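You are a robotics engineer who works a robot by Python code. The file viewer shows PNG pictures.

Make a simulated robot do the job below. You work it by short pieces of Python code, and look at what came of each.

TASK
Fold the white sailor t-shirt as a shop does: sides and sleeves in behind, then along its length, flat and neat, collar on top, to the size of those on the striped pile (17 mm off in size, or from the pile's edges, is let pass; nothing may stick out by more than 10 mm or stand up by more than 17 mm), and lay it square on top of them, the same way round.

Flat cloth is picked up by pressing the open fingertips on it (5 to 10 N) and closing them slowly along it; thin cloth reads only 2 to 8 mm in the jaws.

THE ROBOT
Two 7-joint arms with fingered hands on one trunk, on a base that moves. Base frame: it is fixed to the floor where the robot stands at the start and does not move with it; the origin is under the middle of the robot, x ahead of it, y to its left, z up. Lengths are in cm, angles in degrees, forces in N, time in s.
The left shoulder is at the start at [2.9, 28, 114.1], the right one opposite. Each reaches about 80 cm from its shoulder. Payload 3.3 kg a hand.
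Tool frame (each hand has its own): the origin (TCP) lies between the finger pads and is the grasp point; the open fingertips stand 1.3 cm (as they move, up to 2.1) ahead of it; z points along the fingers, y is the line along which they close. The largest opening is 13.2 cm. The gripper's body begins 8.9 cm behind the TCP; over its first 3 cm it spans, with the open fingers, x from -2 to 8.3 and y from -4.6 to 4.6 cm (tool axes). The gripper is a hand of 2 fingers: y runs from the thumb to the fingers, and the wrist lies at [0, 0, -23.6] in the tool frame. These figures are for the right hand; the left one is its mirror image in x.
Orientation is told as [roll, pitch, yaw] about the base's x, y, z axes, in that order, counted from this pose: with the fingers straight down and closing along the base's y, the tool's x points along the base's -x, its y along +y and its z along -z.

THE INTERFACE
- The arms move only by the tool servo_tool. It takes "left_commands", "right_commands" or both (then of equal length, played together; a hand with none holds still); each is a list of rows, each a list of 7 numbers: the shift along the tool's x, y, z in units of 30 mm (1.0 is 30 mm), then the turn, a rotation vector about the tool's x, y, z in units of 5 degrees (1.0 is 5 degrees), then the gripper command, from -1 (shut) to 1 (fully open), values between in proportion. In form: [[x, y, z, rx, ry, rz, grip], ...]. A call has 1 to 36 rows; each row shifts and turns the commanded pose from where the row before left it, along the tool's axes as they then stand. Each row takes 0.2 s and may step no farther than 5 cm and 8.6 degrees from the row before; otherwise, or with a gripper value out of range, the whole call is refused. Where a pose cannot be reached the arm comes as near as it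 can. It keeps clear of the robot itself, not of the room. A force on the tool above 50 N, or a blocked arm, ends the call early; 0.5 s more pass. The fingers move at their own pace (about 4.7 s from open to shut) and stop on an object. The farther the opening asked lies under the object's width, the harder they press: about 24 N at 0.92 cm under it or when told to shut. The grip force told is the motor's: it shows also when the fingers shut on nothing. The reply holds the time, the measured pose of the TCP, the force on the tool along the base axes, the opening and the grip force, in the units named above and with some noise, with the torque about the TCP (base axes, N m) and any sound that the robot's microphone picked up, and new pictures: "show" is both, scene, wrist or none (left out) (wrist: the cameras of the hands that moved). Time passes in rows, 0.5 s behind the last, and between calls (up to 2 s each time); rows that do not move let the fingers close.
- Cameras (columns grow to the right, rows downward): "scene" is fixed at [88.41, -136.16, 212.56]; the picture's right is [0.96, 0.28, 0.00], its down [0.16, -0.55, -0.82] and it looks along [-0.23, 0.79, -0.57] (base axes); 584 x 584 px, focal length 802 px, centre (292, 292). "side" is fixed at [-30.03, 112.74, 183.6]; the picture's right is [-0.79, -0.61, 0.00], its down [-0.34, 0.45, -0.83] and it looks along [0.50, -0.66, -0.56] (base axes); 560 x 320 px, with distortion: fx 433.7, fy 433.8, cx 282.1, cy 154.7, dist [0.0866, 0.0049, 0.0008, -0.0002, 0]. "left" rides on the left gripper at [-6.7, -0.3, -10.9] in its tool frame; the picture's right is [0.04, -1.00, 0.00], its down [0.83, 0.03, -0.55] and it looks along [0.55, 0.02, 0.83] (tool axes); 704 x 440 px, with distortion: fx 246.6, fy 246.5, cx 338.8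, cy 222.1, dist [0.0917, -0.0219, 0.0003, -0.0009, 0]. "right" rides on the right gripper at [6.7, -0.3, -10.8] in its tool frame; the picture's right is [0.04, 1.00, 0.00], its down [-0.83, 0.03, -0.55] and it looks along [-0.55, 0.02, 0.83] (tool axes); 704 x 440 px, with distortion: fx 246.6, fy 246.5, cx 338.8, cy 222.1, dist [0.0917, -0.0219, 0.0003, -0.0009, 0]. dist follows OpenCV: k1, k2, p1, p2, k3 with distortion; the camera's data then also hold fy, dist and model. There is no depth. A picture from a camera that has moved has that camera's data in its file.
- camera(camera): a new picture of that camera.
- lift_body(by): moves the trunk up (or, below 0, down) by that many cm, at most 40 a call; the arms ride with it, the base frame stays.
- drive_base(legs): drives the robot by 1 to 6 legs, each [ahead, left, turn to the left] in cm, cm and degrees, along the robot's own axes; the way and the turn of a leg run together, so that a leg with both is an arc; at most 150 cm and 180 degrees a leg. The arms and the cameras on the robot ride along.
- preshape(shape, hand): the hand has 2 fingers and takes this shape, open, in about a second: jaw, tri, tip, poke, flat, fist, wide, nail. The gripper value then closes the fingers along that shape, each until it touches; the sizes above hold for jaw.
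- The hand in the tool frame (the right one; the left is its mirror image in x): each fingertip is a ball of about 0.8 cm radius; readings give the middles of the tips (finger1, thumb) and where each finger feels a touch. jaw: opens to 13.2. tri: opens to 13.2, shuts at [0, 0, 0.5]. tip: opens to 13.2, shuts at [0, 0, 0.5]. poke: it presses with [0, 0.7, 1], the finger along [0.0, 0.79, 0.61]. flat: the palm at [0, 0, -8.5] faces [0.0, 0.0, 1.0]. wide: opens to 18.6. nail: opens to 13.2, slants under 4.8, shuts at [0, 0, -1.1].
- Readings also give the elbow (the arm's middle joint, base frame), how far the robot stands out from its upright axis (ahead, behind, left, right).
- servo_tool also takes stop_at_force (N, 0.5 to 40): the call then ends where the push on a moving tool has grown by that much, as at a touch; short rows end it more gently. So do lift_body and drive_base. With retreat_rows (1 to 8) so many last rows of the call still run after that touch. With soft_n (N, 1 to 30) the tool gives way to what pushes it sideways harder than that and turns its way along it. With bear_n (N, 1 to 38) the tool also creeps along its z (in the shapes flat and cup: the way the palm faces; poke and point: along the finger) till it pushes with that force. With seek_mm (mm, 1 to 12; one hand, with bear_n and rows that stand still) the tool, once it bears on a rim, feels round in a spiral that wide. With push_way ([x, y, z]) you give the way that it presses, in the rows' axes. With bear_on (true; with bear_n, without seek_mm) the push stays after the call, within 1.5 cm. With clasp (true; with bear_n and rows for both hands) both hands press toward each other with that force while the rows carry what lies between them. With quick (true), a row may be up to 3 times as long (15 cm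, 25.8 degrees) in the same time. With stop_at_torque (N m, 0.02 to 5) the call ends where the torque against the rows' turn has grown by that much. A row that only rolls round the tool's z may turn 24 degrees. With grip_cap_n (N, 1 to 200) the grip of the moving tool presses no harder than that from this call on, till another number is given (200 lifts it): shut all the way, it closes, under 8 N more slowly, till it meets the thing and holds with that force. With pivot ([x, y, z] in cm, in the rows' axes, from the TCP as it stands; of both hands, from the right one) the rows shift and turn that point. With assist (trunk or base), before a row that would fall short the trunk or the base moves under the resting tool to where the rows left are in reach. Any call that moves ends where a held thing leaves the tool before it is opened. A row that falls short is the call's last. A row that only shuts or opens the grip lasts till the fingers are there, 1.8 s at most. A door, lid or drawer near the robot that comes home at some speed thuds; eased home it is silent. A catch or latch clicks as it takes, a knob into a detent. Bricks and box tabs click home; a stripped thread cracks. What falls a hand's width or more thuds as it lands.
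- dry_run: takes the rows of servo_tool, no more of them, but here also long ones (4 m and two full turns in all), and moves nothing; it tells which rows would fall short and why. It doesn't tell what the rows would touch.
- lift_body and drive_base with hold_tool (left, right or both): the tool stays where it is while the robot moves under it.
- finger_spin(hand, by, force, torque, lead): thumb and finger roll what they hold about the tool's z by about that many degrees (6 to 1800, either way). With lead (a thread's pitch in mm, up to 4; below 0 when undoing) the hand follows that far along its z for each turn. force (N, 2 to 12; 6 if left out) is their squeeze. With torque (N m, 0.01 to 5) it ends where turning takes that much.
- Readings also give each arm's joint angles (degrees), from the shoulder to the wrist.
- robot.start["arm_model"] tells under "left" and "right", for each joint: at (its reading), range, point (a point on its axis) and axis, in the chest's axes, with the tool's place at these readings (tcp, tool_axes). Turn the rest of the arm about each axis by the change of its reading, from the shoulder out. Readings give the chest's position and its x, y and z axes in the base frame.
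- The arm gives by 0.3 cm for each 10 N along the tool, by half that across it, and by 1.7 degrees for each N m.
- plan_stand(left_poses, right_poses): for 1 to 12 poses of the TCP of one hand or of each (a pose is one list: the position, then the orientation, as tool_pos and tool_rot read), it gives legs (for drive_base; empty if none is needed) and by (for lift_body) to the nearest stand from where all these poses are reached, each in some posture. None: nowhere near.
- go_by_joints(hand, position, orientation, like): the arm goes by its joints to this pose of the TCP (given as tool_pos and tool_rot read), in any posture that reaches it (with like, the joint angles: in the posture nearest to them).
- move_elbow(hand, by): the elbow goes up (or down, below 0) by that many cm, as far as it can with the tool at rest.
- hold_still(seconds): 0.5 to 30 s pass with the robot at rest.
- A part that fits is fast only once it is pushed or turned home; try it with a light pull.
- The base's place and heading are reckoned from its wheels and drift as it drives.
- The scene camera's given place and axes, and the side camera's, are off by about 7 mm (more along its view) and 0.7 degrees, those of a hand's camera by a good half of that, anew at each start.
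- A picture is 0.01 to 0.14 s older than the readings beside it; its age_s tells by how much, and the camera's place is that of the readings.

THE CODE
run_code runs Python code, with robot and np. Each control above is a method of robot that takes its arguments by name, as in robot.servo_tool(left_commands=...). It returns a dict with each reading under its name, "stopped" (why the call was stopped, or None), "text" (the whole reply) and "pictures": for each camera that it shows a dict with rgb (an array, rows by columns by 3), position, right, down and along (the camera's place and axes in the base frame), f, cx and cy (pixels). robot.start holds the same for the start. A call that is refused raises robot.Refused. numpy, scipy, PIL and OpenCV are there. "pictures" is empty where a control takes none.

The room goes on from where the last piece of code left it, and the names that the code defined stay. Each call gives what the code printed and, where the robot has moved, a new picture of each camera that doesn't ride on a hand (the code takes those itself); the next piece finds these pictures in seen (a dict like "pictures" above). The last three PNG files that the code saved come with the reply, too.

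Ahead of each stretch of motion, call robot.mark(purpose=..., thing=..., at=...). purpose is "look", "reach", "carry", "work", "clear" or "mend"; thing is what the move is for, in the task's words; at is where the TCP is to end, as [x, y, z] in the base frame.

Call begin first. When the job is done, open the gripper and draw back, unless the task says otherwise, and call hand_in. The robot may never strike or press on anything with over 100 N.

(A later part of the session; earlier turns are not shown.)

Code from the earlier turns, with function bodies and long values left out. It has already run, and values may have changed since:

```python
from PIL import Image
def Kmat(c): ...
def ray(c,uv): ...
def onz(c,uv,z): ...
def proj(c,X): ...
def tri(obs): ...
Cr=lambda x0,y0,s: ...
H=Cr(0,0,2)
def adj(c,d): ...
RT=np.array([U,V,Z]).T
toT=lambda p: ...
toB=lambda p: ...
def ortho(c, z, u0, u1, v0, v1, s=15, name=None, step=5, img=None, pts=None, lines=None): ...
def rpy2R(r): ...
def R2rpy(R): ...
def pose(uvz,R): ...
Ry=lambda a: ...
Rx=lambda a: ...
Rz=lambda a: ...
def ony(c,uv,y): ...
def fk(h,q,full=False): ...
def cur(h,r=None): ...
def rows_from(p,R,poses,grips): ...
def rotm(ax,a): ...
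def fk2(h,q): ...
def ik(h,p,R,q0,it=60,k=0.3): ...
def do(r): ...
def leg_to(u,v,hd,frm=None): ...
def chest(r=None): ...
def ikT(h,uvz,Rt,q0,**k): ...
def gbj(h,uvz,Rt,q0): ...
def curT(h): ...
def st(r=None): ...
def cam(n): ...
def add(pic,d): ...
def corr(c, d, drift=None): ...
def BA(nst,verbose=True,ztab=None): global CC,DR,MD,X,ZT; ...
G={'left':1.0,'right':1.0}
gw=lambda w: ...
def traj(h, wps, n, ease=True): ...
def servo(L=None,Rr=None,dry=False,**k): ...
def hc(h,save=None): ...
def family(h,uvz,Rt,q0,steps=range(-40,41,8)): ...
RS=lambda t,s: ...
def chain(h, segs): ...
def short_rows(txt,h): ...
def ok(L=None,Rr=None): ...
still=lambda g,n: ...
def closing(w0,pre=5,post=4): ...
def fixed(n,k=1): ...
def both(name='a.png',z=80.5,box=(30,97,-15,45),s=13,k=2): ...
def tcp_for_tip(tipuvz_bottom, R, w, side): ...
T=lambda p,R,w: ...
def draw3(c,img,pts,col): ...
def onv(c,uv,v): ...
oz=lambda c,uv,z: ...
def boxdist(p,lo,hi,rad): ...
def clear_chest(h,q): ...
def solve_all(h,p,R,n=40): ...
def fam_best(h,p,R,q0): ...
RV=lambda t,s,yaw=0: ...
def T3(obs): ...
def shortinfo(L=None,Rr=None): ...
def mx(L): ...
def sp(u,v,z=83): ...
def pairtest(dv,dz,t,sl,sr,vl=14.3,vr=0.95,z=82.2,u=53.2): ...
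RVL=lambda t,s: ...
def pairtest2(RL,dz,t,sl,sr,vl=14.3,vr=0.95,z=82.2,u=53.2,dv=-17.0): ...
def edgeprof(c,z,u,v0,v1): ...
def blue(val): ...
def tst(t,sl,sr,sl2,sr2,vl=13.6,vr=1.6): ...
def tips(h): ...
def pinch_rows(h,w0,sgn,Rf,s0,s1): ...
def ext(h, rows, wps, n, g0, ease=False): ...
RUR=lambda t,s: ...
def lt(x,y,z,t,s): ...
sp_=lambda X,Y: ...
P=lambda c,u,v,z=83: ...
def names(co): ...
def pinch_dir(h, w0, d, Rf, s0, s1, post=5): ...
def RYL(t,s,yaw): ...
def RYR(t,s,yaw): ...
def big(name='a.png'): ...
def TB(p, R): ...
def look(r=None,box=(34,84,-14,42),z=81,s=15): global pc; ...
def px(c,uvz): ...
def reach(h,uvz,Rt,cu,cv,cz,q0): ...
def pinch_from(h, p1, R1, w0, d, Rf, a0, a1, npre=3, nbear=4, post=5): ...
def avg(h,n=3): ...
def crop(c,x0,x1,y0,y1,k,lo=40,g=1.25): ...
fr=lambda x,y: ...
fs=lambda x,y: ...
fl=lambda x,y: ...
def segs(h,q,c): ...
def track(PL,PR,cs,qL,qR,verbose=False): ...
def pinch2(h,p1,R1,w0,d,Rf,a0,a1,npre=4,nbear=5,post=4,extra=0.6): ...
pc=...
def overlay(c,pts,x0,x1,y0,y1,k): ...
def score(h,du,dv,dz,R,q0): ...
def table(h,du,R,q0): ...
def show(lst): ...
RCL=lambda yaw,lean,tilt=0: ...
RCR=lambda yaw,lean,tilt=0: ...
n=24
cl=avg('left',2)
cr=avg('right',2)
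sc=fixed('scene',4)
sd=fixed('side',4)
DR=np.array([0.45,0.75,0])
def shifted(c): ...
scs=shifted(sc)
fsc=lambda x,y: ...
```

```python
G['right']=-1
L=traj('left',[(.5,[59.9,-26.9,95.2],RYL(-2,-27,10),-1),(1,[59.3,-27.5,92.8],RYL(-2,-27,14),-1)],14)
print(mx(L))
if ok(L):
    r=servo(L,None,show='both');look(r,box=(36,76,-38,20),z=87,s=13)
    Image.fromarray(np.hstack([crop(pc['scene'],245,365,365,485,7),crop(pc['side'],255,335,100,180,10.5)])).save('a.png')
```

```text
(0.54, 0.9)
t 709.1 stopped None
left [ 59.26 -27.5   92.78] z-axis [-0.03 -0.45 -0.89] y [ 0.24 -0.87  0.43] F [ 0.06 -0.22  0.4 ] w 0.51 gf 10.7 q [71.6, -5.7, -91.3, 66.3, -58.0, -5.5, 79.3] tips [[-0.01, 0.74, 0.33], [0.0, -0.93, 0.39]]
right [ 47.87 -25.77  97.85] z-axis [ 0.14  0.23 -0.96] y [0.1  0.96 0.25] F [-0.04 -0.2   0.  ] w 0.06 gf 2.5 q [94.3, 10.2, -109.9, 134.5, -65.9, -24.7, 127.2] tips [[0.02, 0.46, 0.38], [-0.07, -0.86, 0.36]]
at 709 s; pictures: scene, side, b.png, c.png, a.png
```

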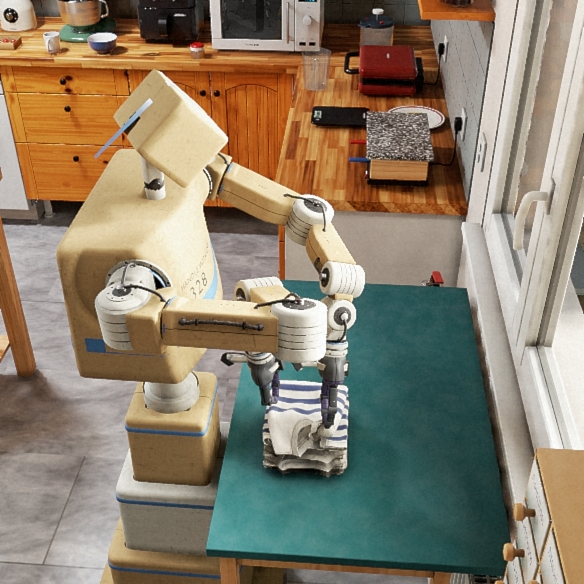

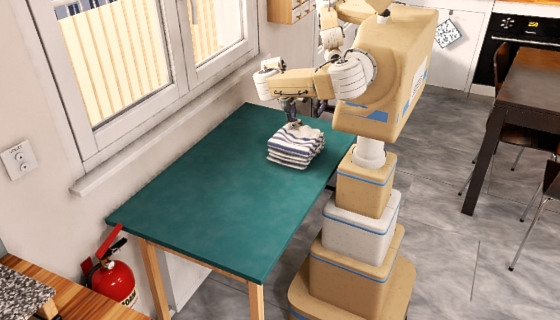

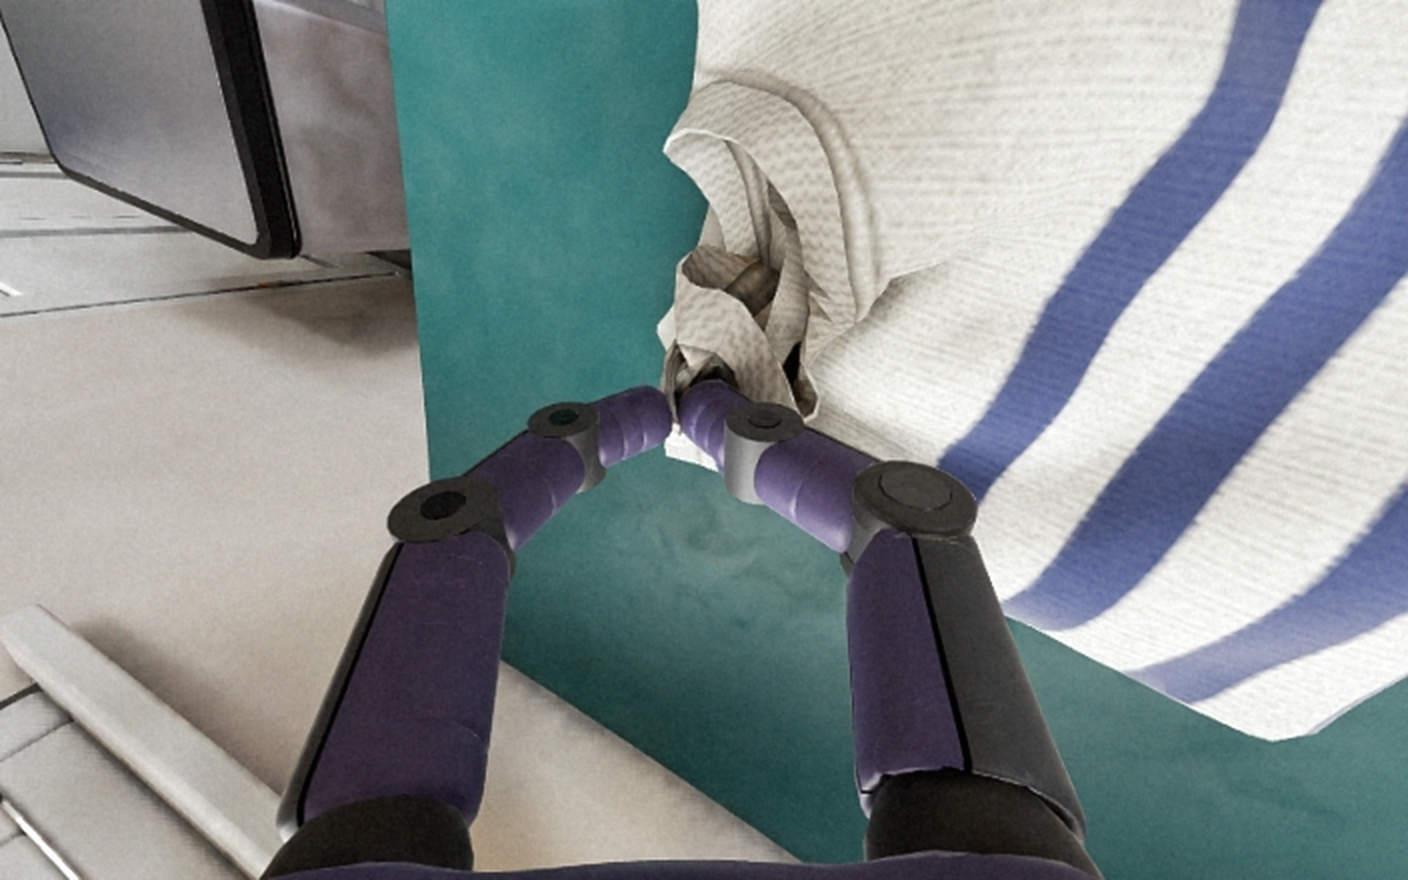

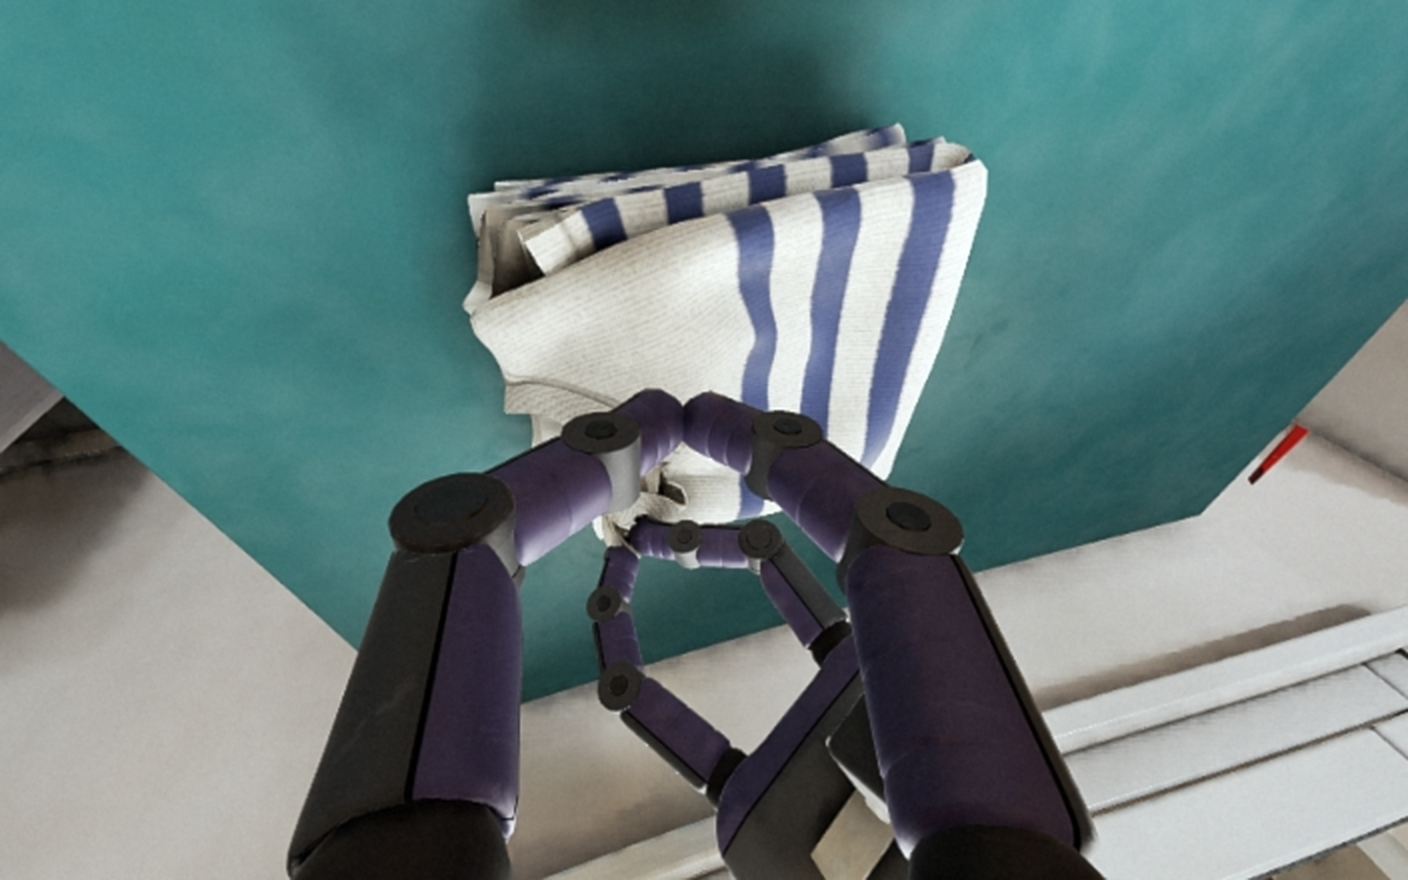

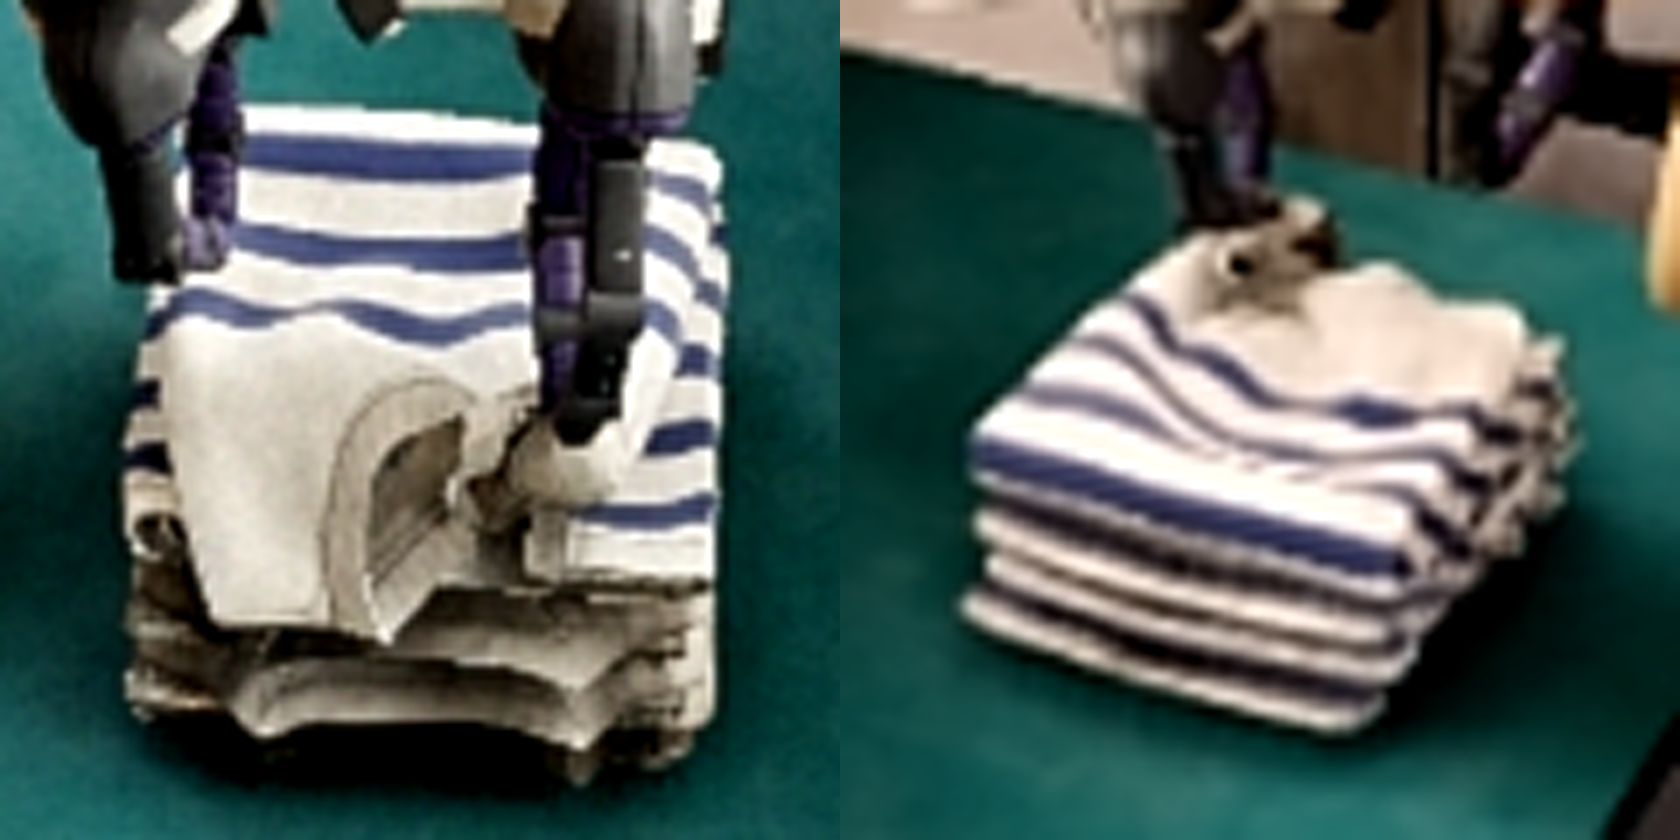

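```python
cl=avg('left',2);cr=avg('right',2);sc=fixed('scene',4);sd=fixed('side',4);scs=shifted(sc);sds=shifted(sd)
fsd=lambda x,y:(255+(x-840)/10.5-.45,100+y/10.5-.45)
print('near corner',T3([(cr,H(471,318)),(scs,fsc(213,625))]))
print('near neck pt',T3([(cr,H(505,380)),(scs,fsc(340,627))]),T3([(cr,H(505,380)),(cl,H(697,85))]))
print('near collar tip',T3([(cr,H(504,413)),(scs,fsc(388,642))]),T3([(cr,H(504,413)),(cl,H(664,150))]))
print('stripe3 near',T3([(cr,H(729,213)),(scs,fsc(168,322))]),T3([(cr,H(729,213)),(sds,fsd(1478,405))]))
print('stripe3 far',T3([(cl,H(935,462)),(sds,fsd(1142,292))]),T3([(cl,H(935,462)),(cr,H(738,520))]))
print('stripe2 far +v edge',T3([(cl,H(1065,628)),(sds,fsd(1070,362))]))
print('stripe1 far +v edge',T3([(cl,H(1195,702)),(sds,fsd(1012,405))]))
print('fold far',T3([(cl,H(1290,738)),(sds,fsd(972,435))]),T3([(cl,H(1290,738)),(scs,fsc(715,150))]))
print('fold near',T3([(cr,H(986,170)),(sds,fsd(1405,535))]))
Image.fromarray(np.hstack([ortho(cr,88.8,42,68,-36,-6,26,step=2),ortho(scs,88.8,42,68,-36,-6,26,step=2)])).save('a.png')
Image.fromarray(crop(cl,300,460,20,250,5.5)).save('b.png')
```

```text
near corner (array([ 48.58, -32.16,  87.27]), [0.23, 0.23])
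near neck pt (array([ 52.16, -31.74,  86.86]), [0.03, 0.03]) (array([ 52.15, -31.67,  86.71]), [0.12, 0.12])
near collar tip (array([ 53.73, -32.31,  87.02]), [0.05, 0.05]) (array([ 53.89, -32.28,  86.81]), [0.06, 0.06])
stripe3 near (array([ 45.8 , -21.79,  89.4 ]), [0.24, 0.24]) (array([ 46.07, -21.79,  89.24]), [0.42, 0.42])
stripe3 far (array([ 59.63, -21.18,  90.82]), [0.94, 0.94]) (array([ 57.55, -22.35,  93.53]), [0.46, 0.46])
stripe2 far +v edge (array([ 61.7 , -16.83,  90.14]), [0.18, 0.18])
stripe1 far +v edge (array([ 62.49, -13.6 ,  89.72]), [0.07, 0.07])
fold far (array([ 62.87, -11.42,  89.31]), [0.19, 0.19]) (array([ 63.09, -10.97,  88.53]), [0.1, 0.1])
fold near (array([ 45.5 , -12.09,  89.58]), [0.11, 0.11])
at 709 s; pictures: a.png, b.png
```

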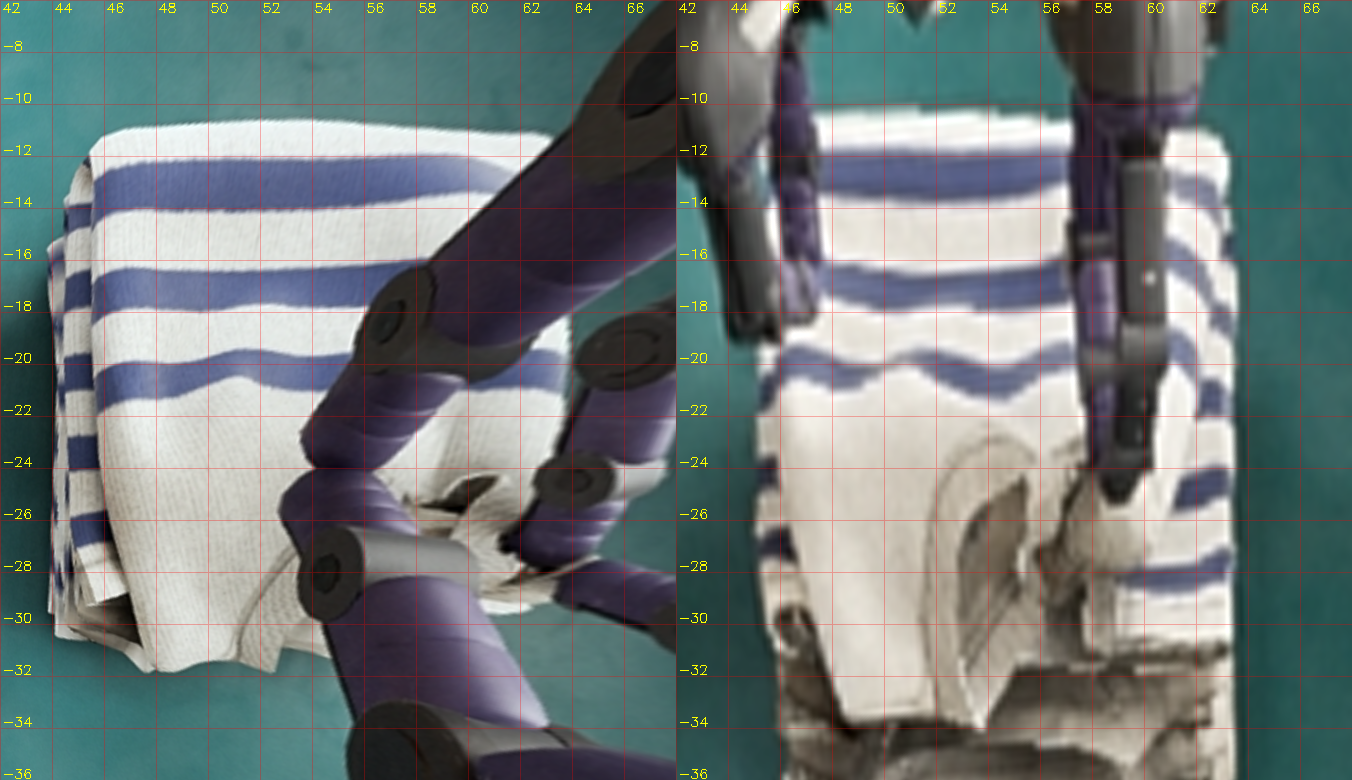

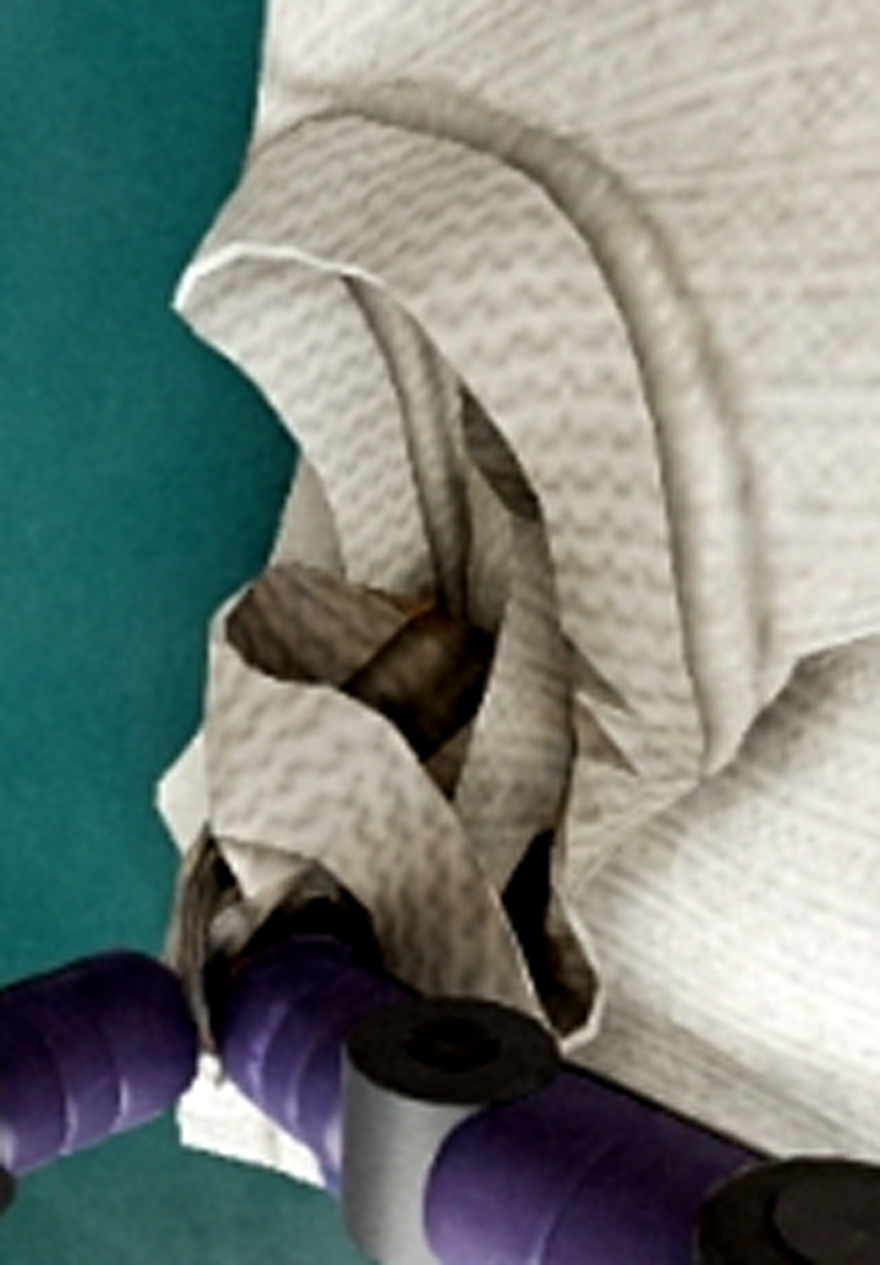

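```python
RRp=RYR(0,16,88)
pp=np.array([50.4,-31.0,88.4])+[0,0,.8]-RRp[:,2]*0.5
n=22
L=traj('left',[(.6,[61.4,-28.2,92.6],RYL(-2,-28,16),-1),(1,[61.6,-28.9,91.6],RYL(-2,-29,18),-1)],n)
Rr=traj('right',[(.65,pp+[-1.2,0,4.2],RYR(3,16,62),-1),(1,pp,RRp,-1)],n)
print(mx(L),mx(Rr),pp)
Rt_=ext('right',Rr,[(.5,pp-[0,0,2.7],RRp,-1),(1,pp-[3.2,0,2.7],RRp,-1)],6,-1)
if mx(Rr)[1]<8.55 and ok(L+still(-1,6),Rt_):
    robot.mark(purpose='mend',thing='near shoulder of the white sailor t-shirt, drawn out to the side',at=list(map(float,toB(pp-[3.2,0,1.6]))))
    r=servo(L,Rr)
    Rr=traj('right',[(1,pp-[0,0,2.7],RRp,-1)],14,ease=False)
    r=servo(None,Rr,stop_at_force=1.5,show='both');print(tips('right'))
    look(r,box=(36,76,-38,20),z=87,s=13)
    Image.fromarray(np.hstack([crop(pc['scene'],245,365,365,485,7),crop(pc['side'],255,335,100,180,10.5)])).save('a.png')
```

```text
(0.25, 0.33) (0.74, 7.06) [ 50.4  -31.14  89.68]
t 714.8 stopped None
left [ 61.57 -28.8   91.64] z-axis [-0.03 -0.49 -0.87] y [ 0.31 -0.84  0.45] F [ 0.47 -0.2  -0.1 ] w 0.51 gf 11.2 q [70.3, -9.8, -91.8, 53.2, -54.9, -0.1, 75.2] tips [[-0.01, 0.74, 0.33], [0.0, -0.93, 0.39]]
right [ 50.39 -31.08  89.62] z-axis [-0.    0.28 -0.96] y [-1.    0.04  0.02] F [0.31 0.04 0.2 ] w 0.03 gf 3.2 q [82.7, 28.7, -118.1, 118.0, -47.3, -18.5, -7.0] tips [[0.02, 0.46, 0.38], [-0.07, -0.86, 0.36]]
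t 718.0 stopped stopped in row 12 (right hand): the force on the tool changed by as much as was asked; the commanded pose now lies on the row's line, as far along as the tool got
left [ 61.57 -28.81  91.63] z-axis [-0.03 -0.49 -0.87] y [ 0.31 -0.84  0.45] F [ 0.22 -0.45 -0.2 ] w 0.51 gf 10.8 q [70.3, -9.9, -91.8, 53.0, -54.9, 0.0, 75.2] tips [[-0.01, 0.74, 0.33], [0.0, -0.93, 0.39]]
right [ 50.38 -31.2   87.85] z-axis [ 0.    0.27 -0.96] y [-1.    0.04  0.01] F [0.24 0.16 1.  ] w 0.0 gf 24.3 q [80.0, 28.2, -118.9, 115.5, -45.7, -20.3, -9.6] tips [[-0.01, 0.23, 0.4], [0.0, -0.76, 0.32]]
[array([ 50.16, -31.07,  87.47]), array([ 51.14, -31.14,  87.54])]
at 718 s; pictures: scene, side, b.png, c.png, a.png
```

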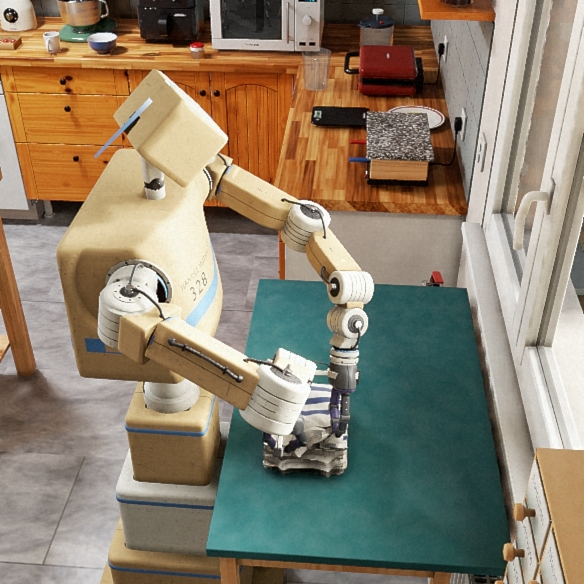

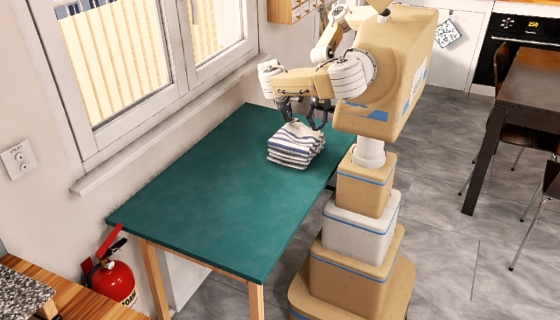

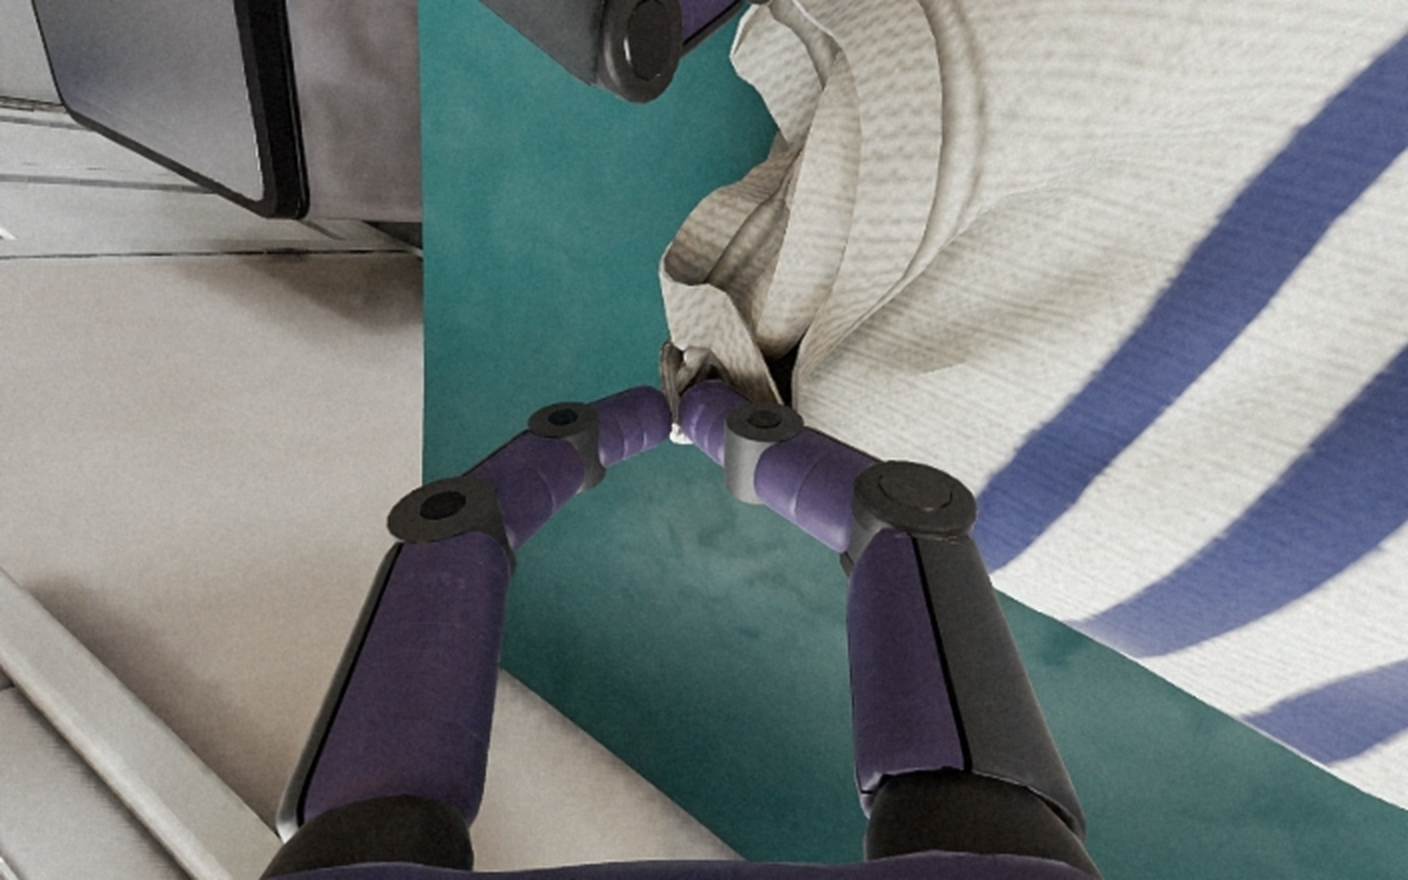

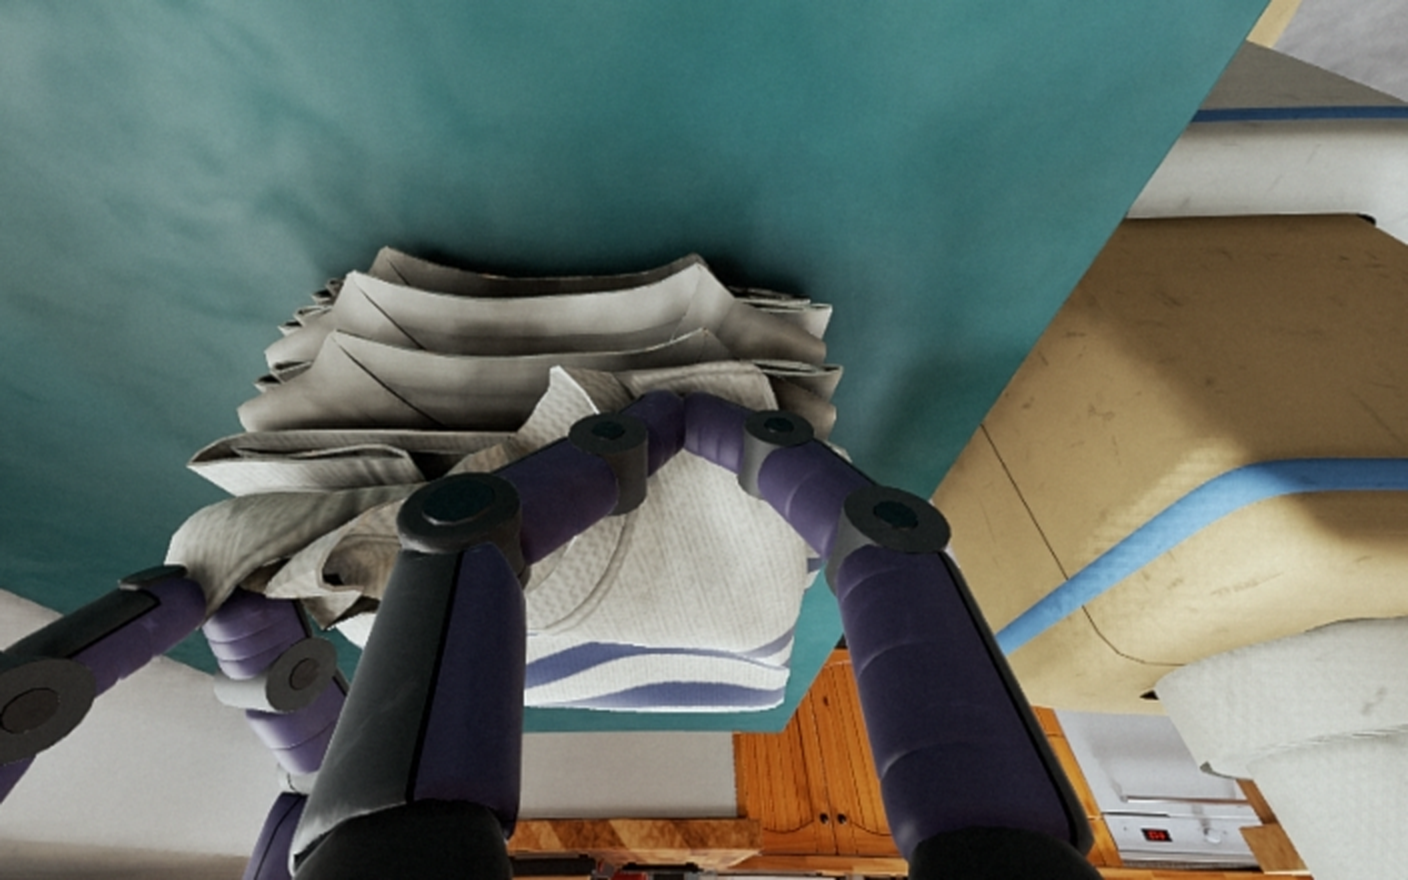

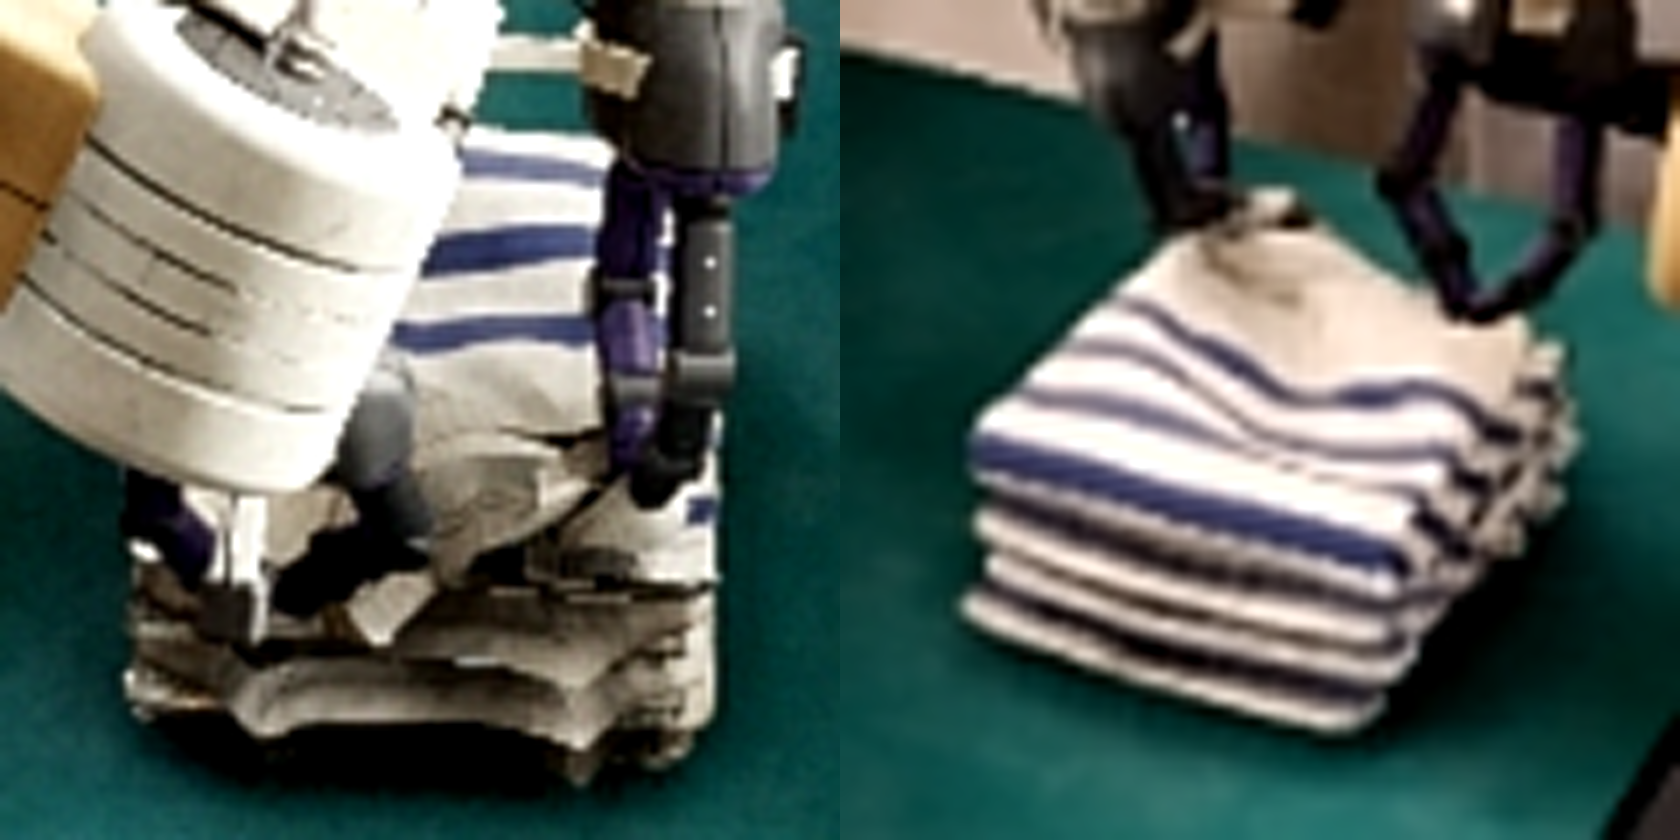

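```python
pR0,Rb=curT('right')
Rr=traj('right',[(1,pR0+[-3.1,-.1,0],Rb,-1)],12)
Rr=still(-1,2)+Rr
if ok(None,Rr):
    r=servo(None,Rr,bear_n=2.0,show='both');print(tips('right'))
    look(r,box=(36,76,-38,20),z=87,s=13)
    Image.fromarray(np.hstack([crop(pc['scene'],245,365,365,485,7),crop(pc['side'],255,335,100,180,10.5)])).save('a.png')
```

```text
t 721.2 stopped None
left [ 61.57 -28.81  91.62] z-axis [-0.03 -0.49 -0.87] y [ 0.31 -0.84  0.45] F [-0.04 -0.2  -0.3 ] w 0.51 gf 11.0 q [70.3, -9.8, -91.8, 53.1, -54.9, 0.0, 75.2] tips [[-0.01, 0.74, 0.33], [0.0, -0.93, 0.39]]
right [ 47.25 -31.24  87.83] z-axis [ 0.    0.27 -0.96] y [-1.    0.04  0.01] F [ 1.22 -0.04  1.4 ] w 0.0 gf 24.1 q [78.2, 28.5, -119.6, 121.4, -46.4, -26.2, -6.2] tips [[-0.01, 0.23, 0.4], [0.0, -0.76, 0.32]]
[array([ 47.03, -31.12,  87.45]), array([ 48.01, -31.18,  87.52])]
at 721 s; pictures: scene, side, b.png, c.png, a.png
```

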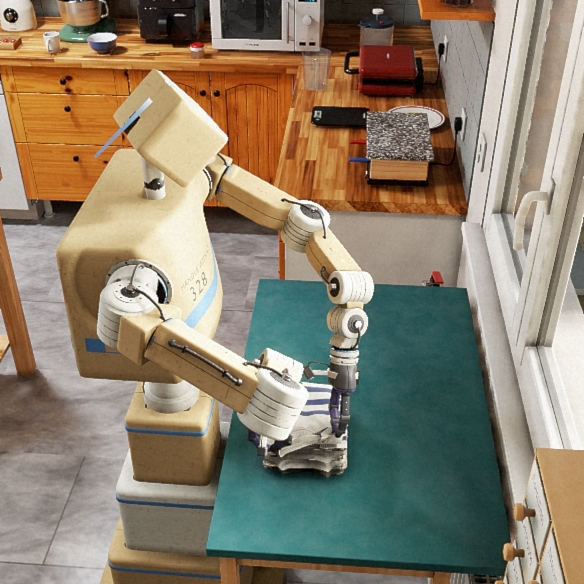

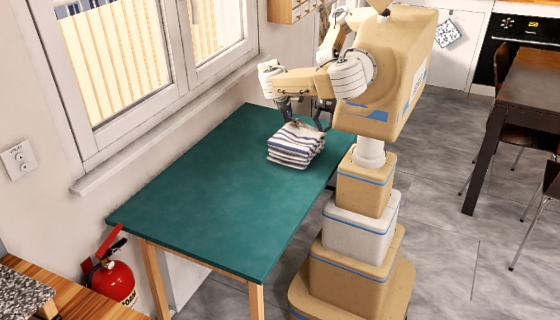

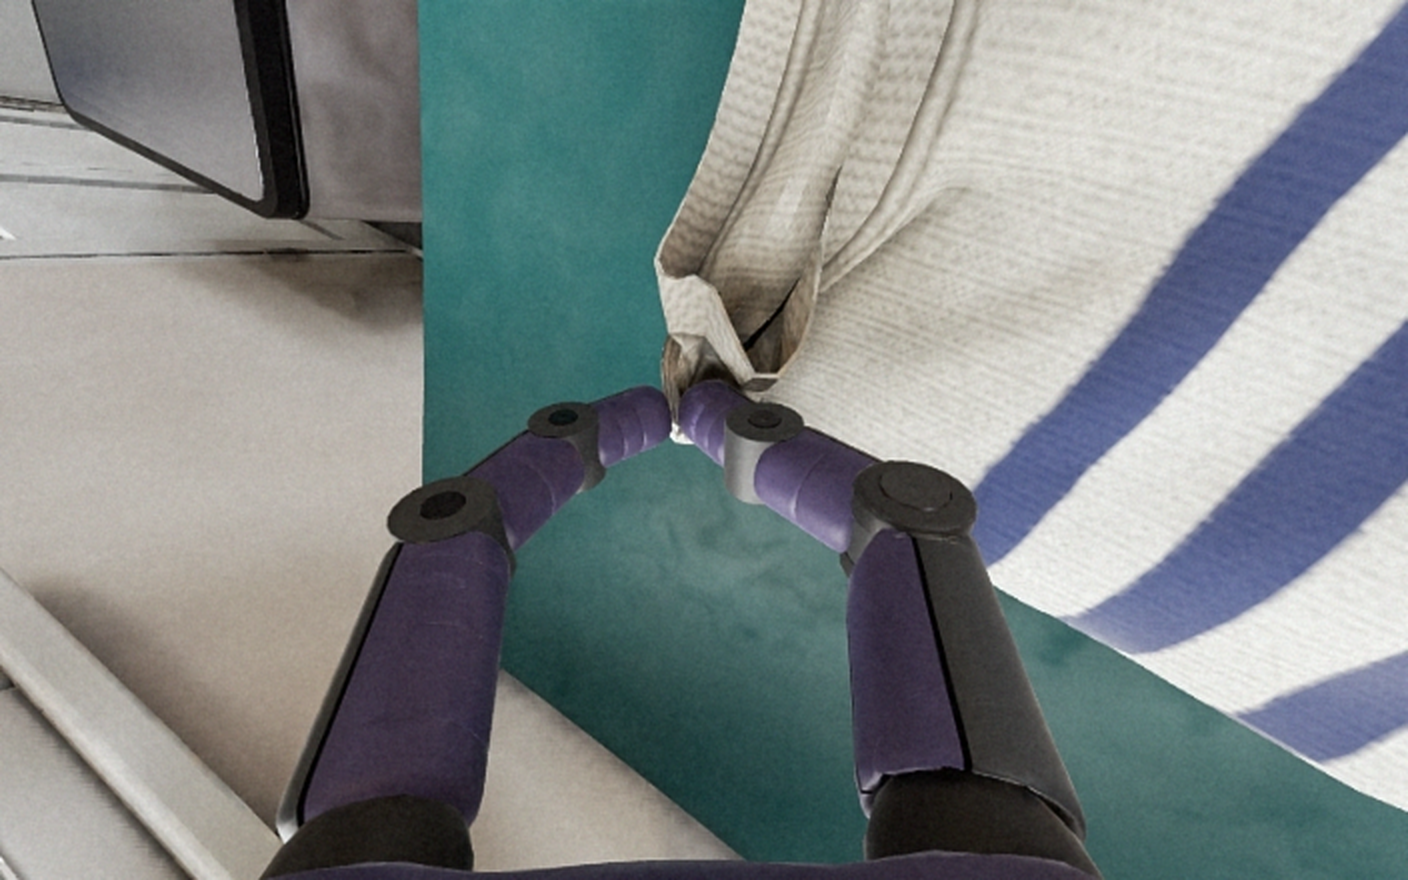

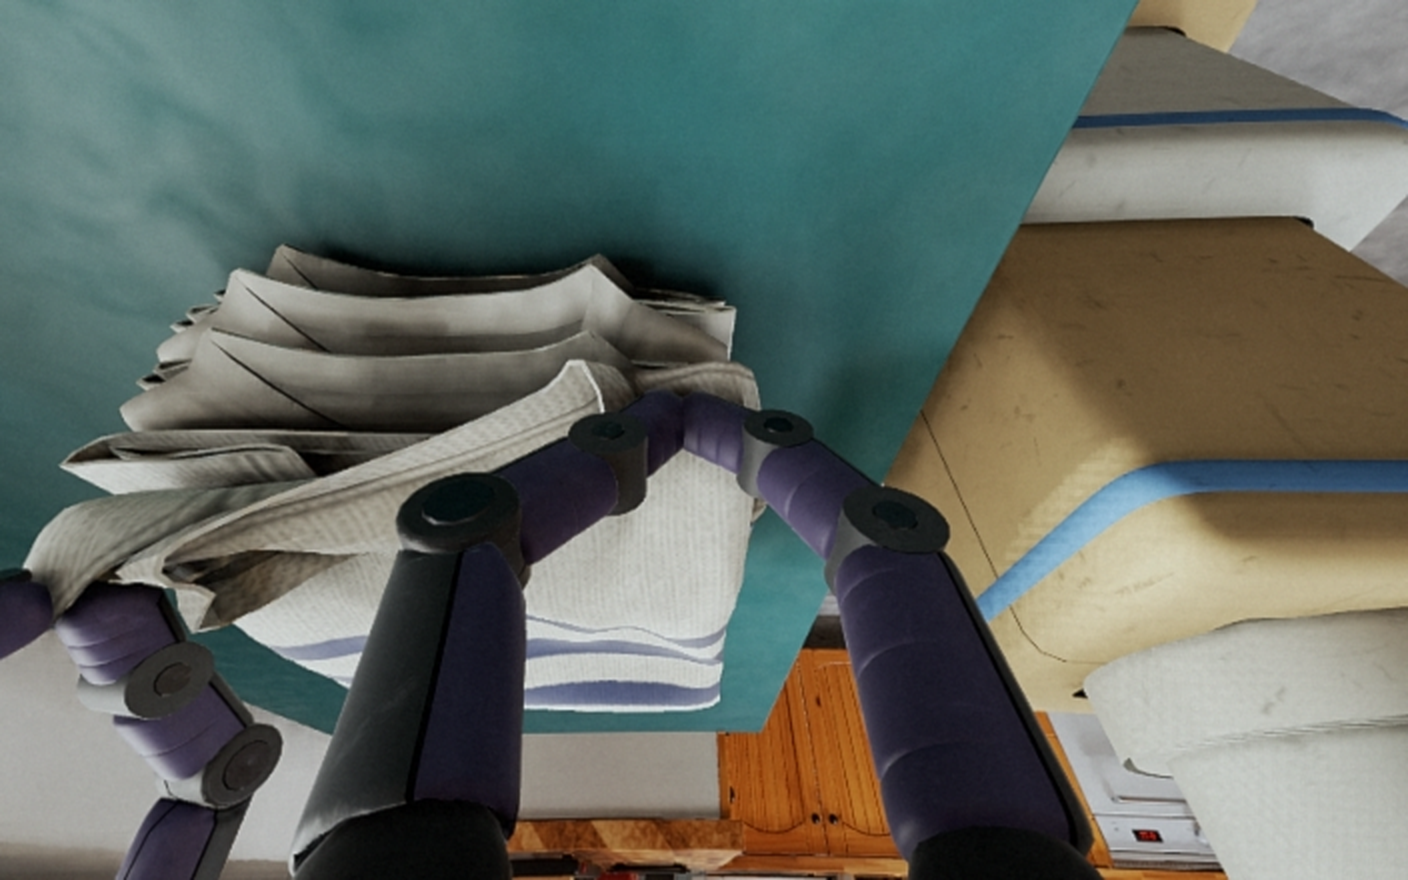

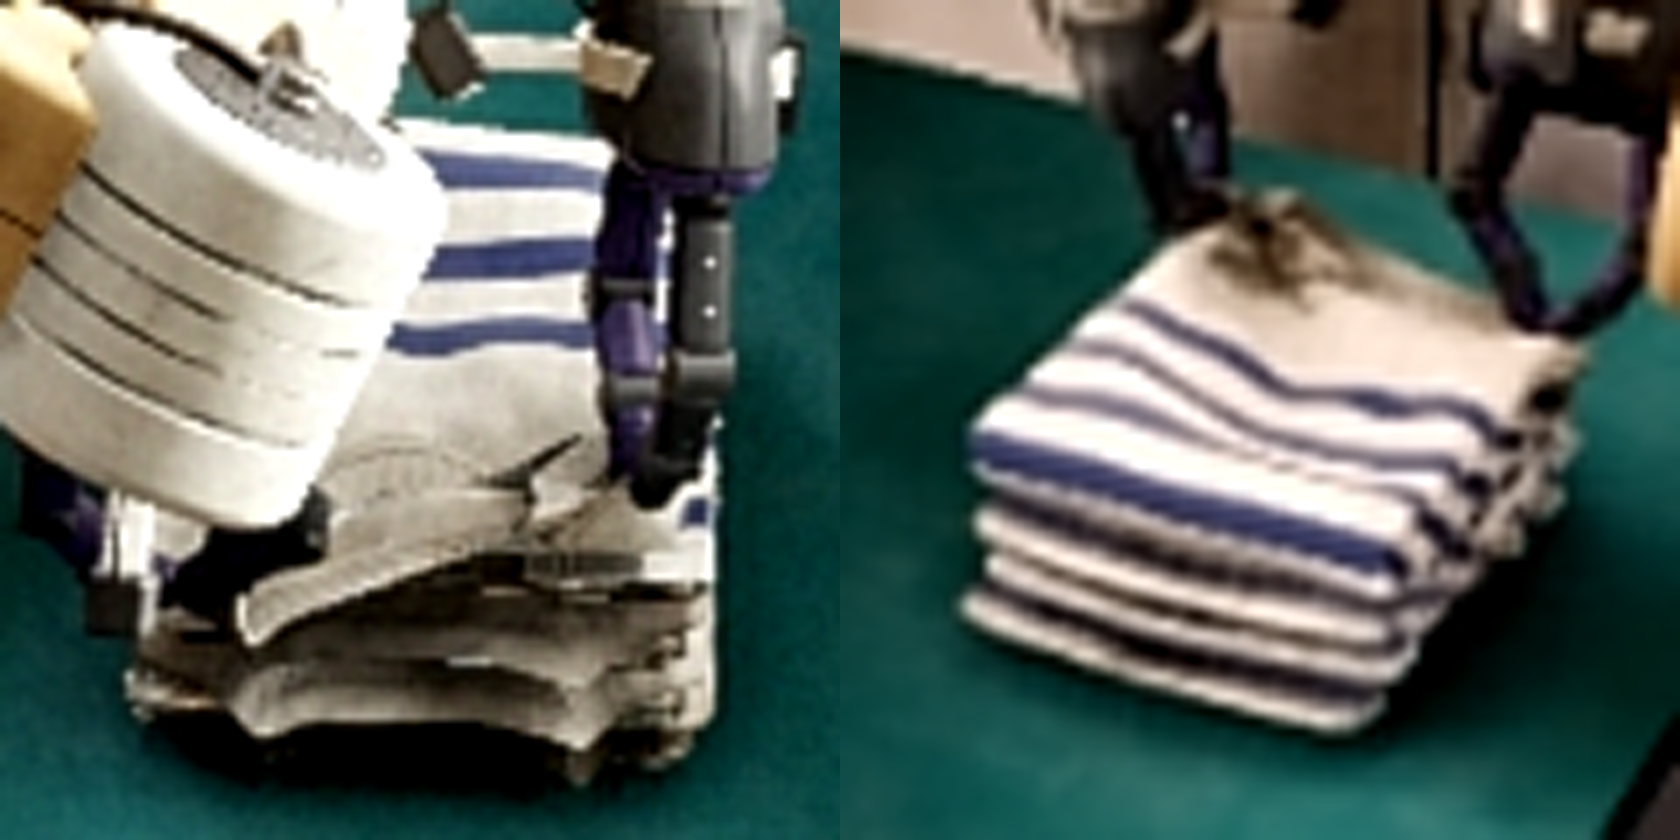

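```python
for s0,s1 in[(-30,-34),(-32,-37),(-34,-40)]:
    Ra=RYL(-2,s0,20);Rb=RYL(-2,s1,20);w=2.4
    L=traj('left',[(1,[61.5,-29.0,90.0],Ra,-1)],6)
    L=ext('left',L,[(.5,tcp_for_tip([61.35,-28.9,88.6],Ra,w,-1),Ra,gw(w)),(1,tcp_for_tip([62.0,-31.2,88.9],Rb,w,-1),Rb,gw(w))],12,-1)
    L=ext('left',L,[(.45,tcp_for_tip([62.3,-31.2,92],Rb,w,-1),Rb,gw(w)),(1,[61.5,-25.5,96.5],RYL(-2,-28,25),gw(w))],11,gw(w),ease=True)
    print(s0,mx(L))
    if ok(L):
        robot.mark(purpose='work',thing='far shoulder of the white sailor t-shirt, laid on the pile',at=list(map(float,toB([61.5,-29,90]))))
        r=servo(L,None,show='both');look(r,box=(36,76,-38,20),z=87,s=13)
        Image.fromarray(np.hstack([crop(pc['scene'],245,365,365,485,7),crop(pc['side'],255,335,100,180,10.5)])).save('a.png');break
```

```text
-30 (1.85, 1.98)
left hand would fall short: row 16, 17, 18 (row 16: the arm would meet the robot's body; short by 0.4 cm and 1.0 degrees; another posture of the arm reaches the last pose; with assist the robot looks for a place from which the rows are in reach)
left fingertips at the last pose, as now bent (base frame): [[65.7, -13.7, 96.5], [64.8, -12.6, 95.7]]
-32 (1.83, 2.61)
t 728.1 stopped None
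left [ 61.44 -25.53  96.5 ] z-axis [-0.04 -0.47 -0.88] y [ 0.42 -0.81  0.41] F [0.39 0.43 0.  ] w 2.43 gf 0.1 q [73.0, -1.8, -82.8, 67.4, -65.2, -5.0, 87.0] tips [[-0.02, 1.9, 0.5], [-0.02, -2.11, 0.4]]
right [ 47.25 -31.23  87.83] z-axis [ 0.    0.27 -0.96] y [-1.    0.03  0.01] F [-0.02 -0.1   1.5 ] w 0.0 gf 24.0 q [78.2, 28.6, -119.6, 121.4, -46.4, -26.2, -6.2] tips [[-0.01, 0.23, 0.4], [0.0, -0.76, 0.32]]
at 728 s; pictures: scene, side, b.png, c.png, a.png
```

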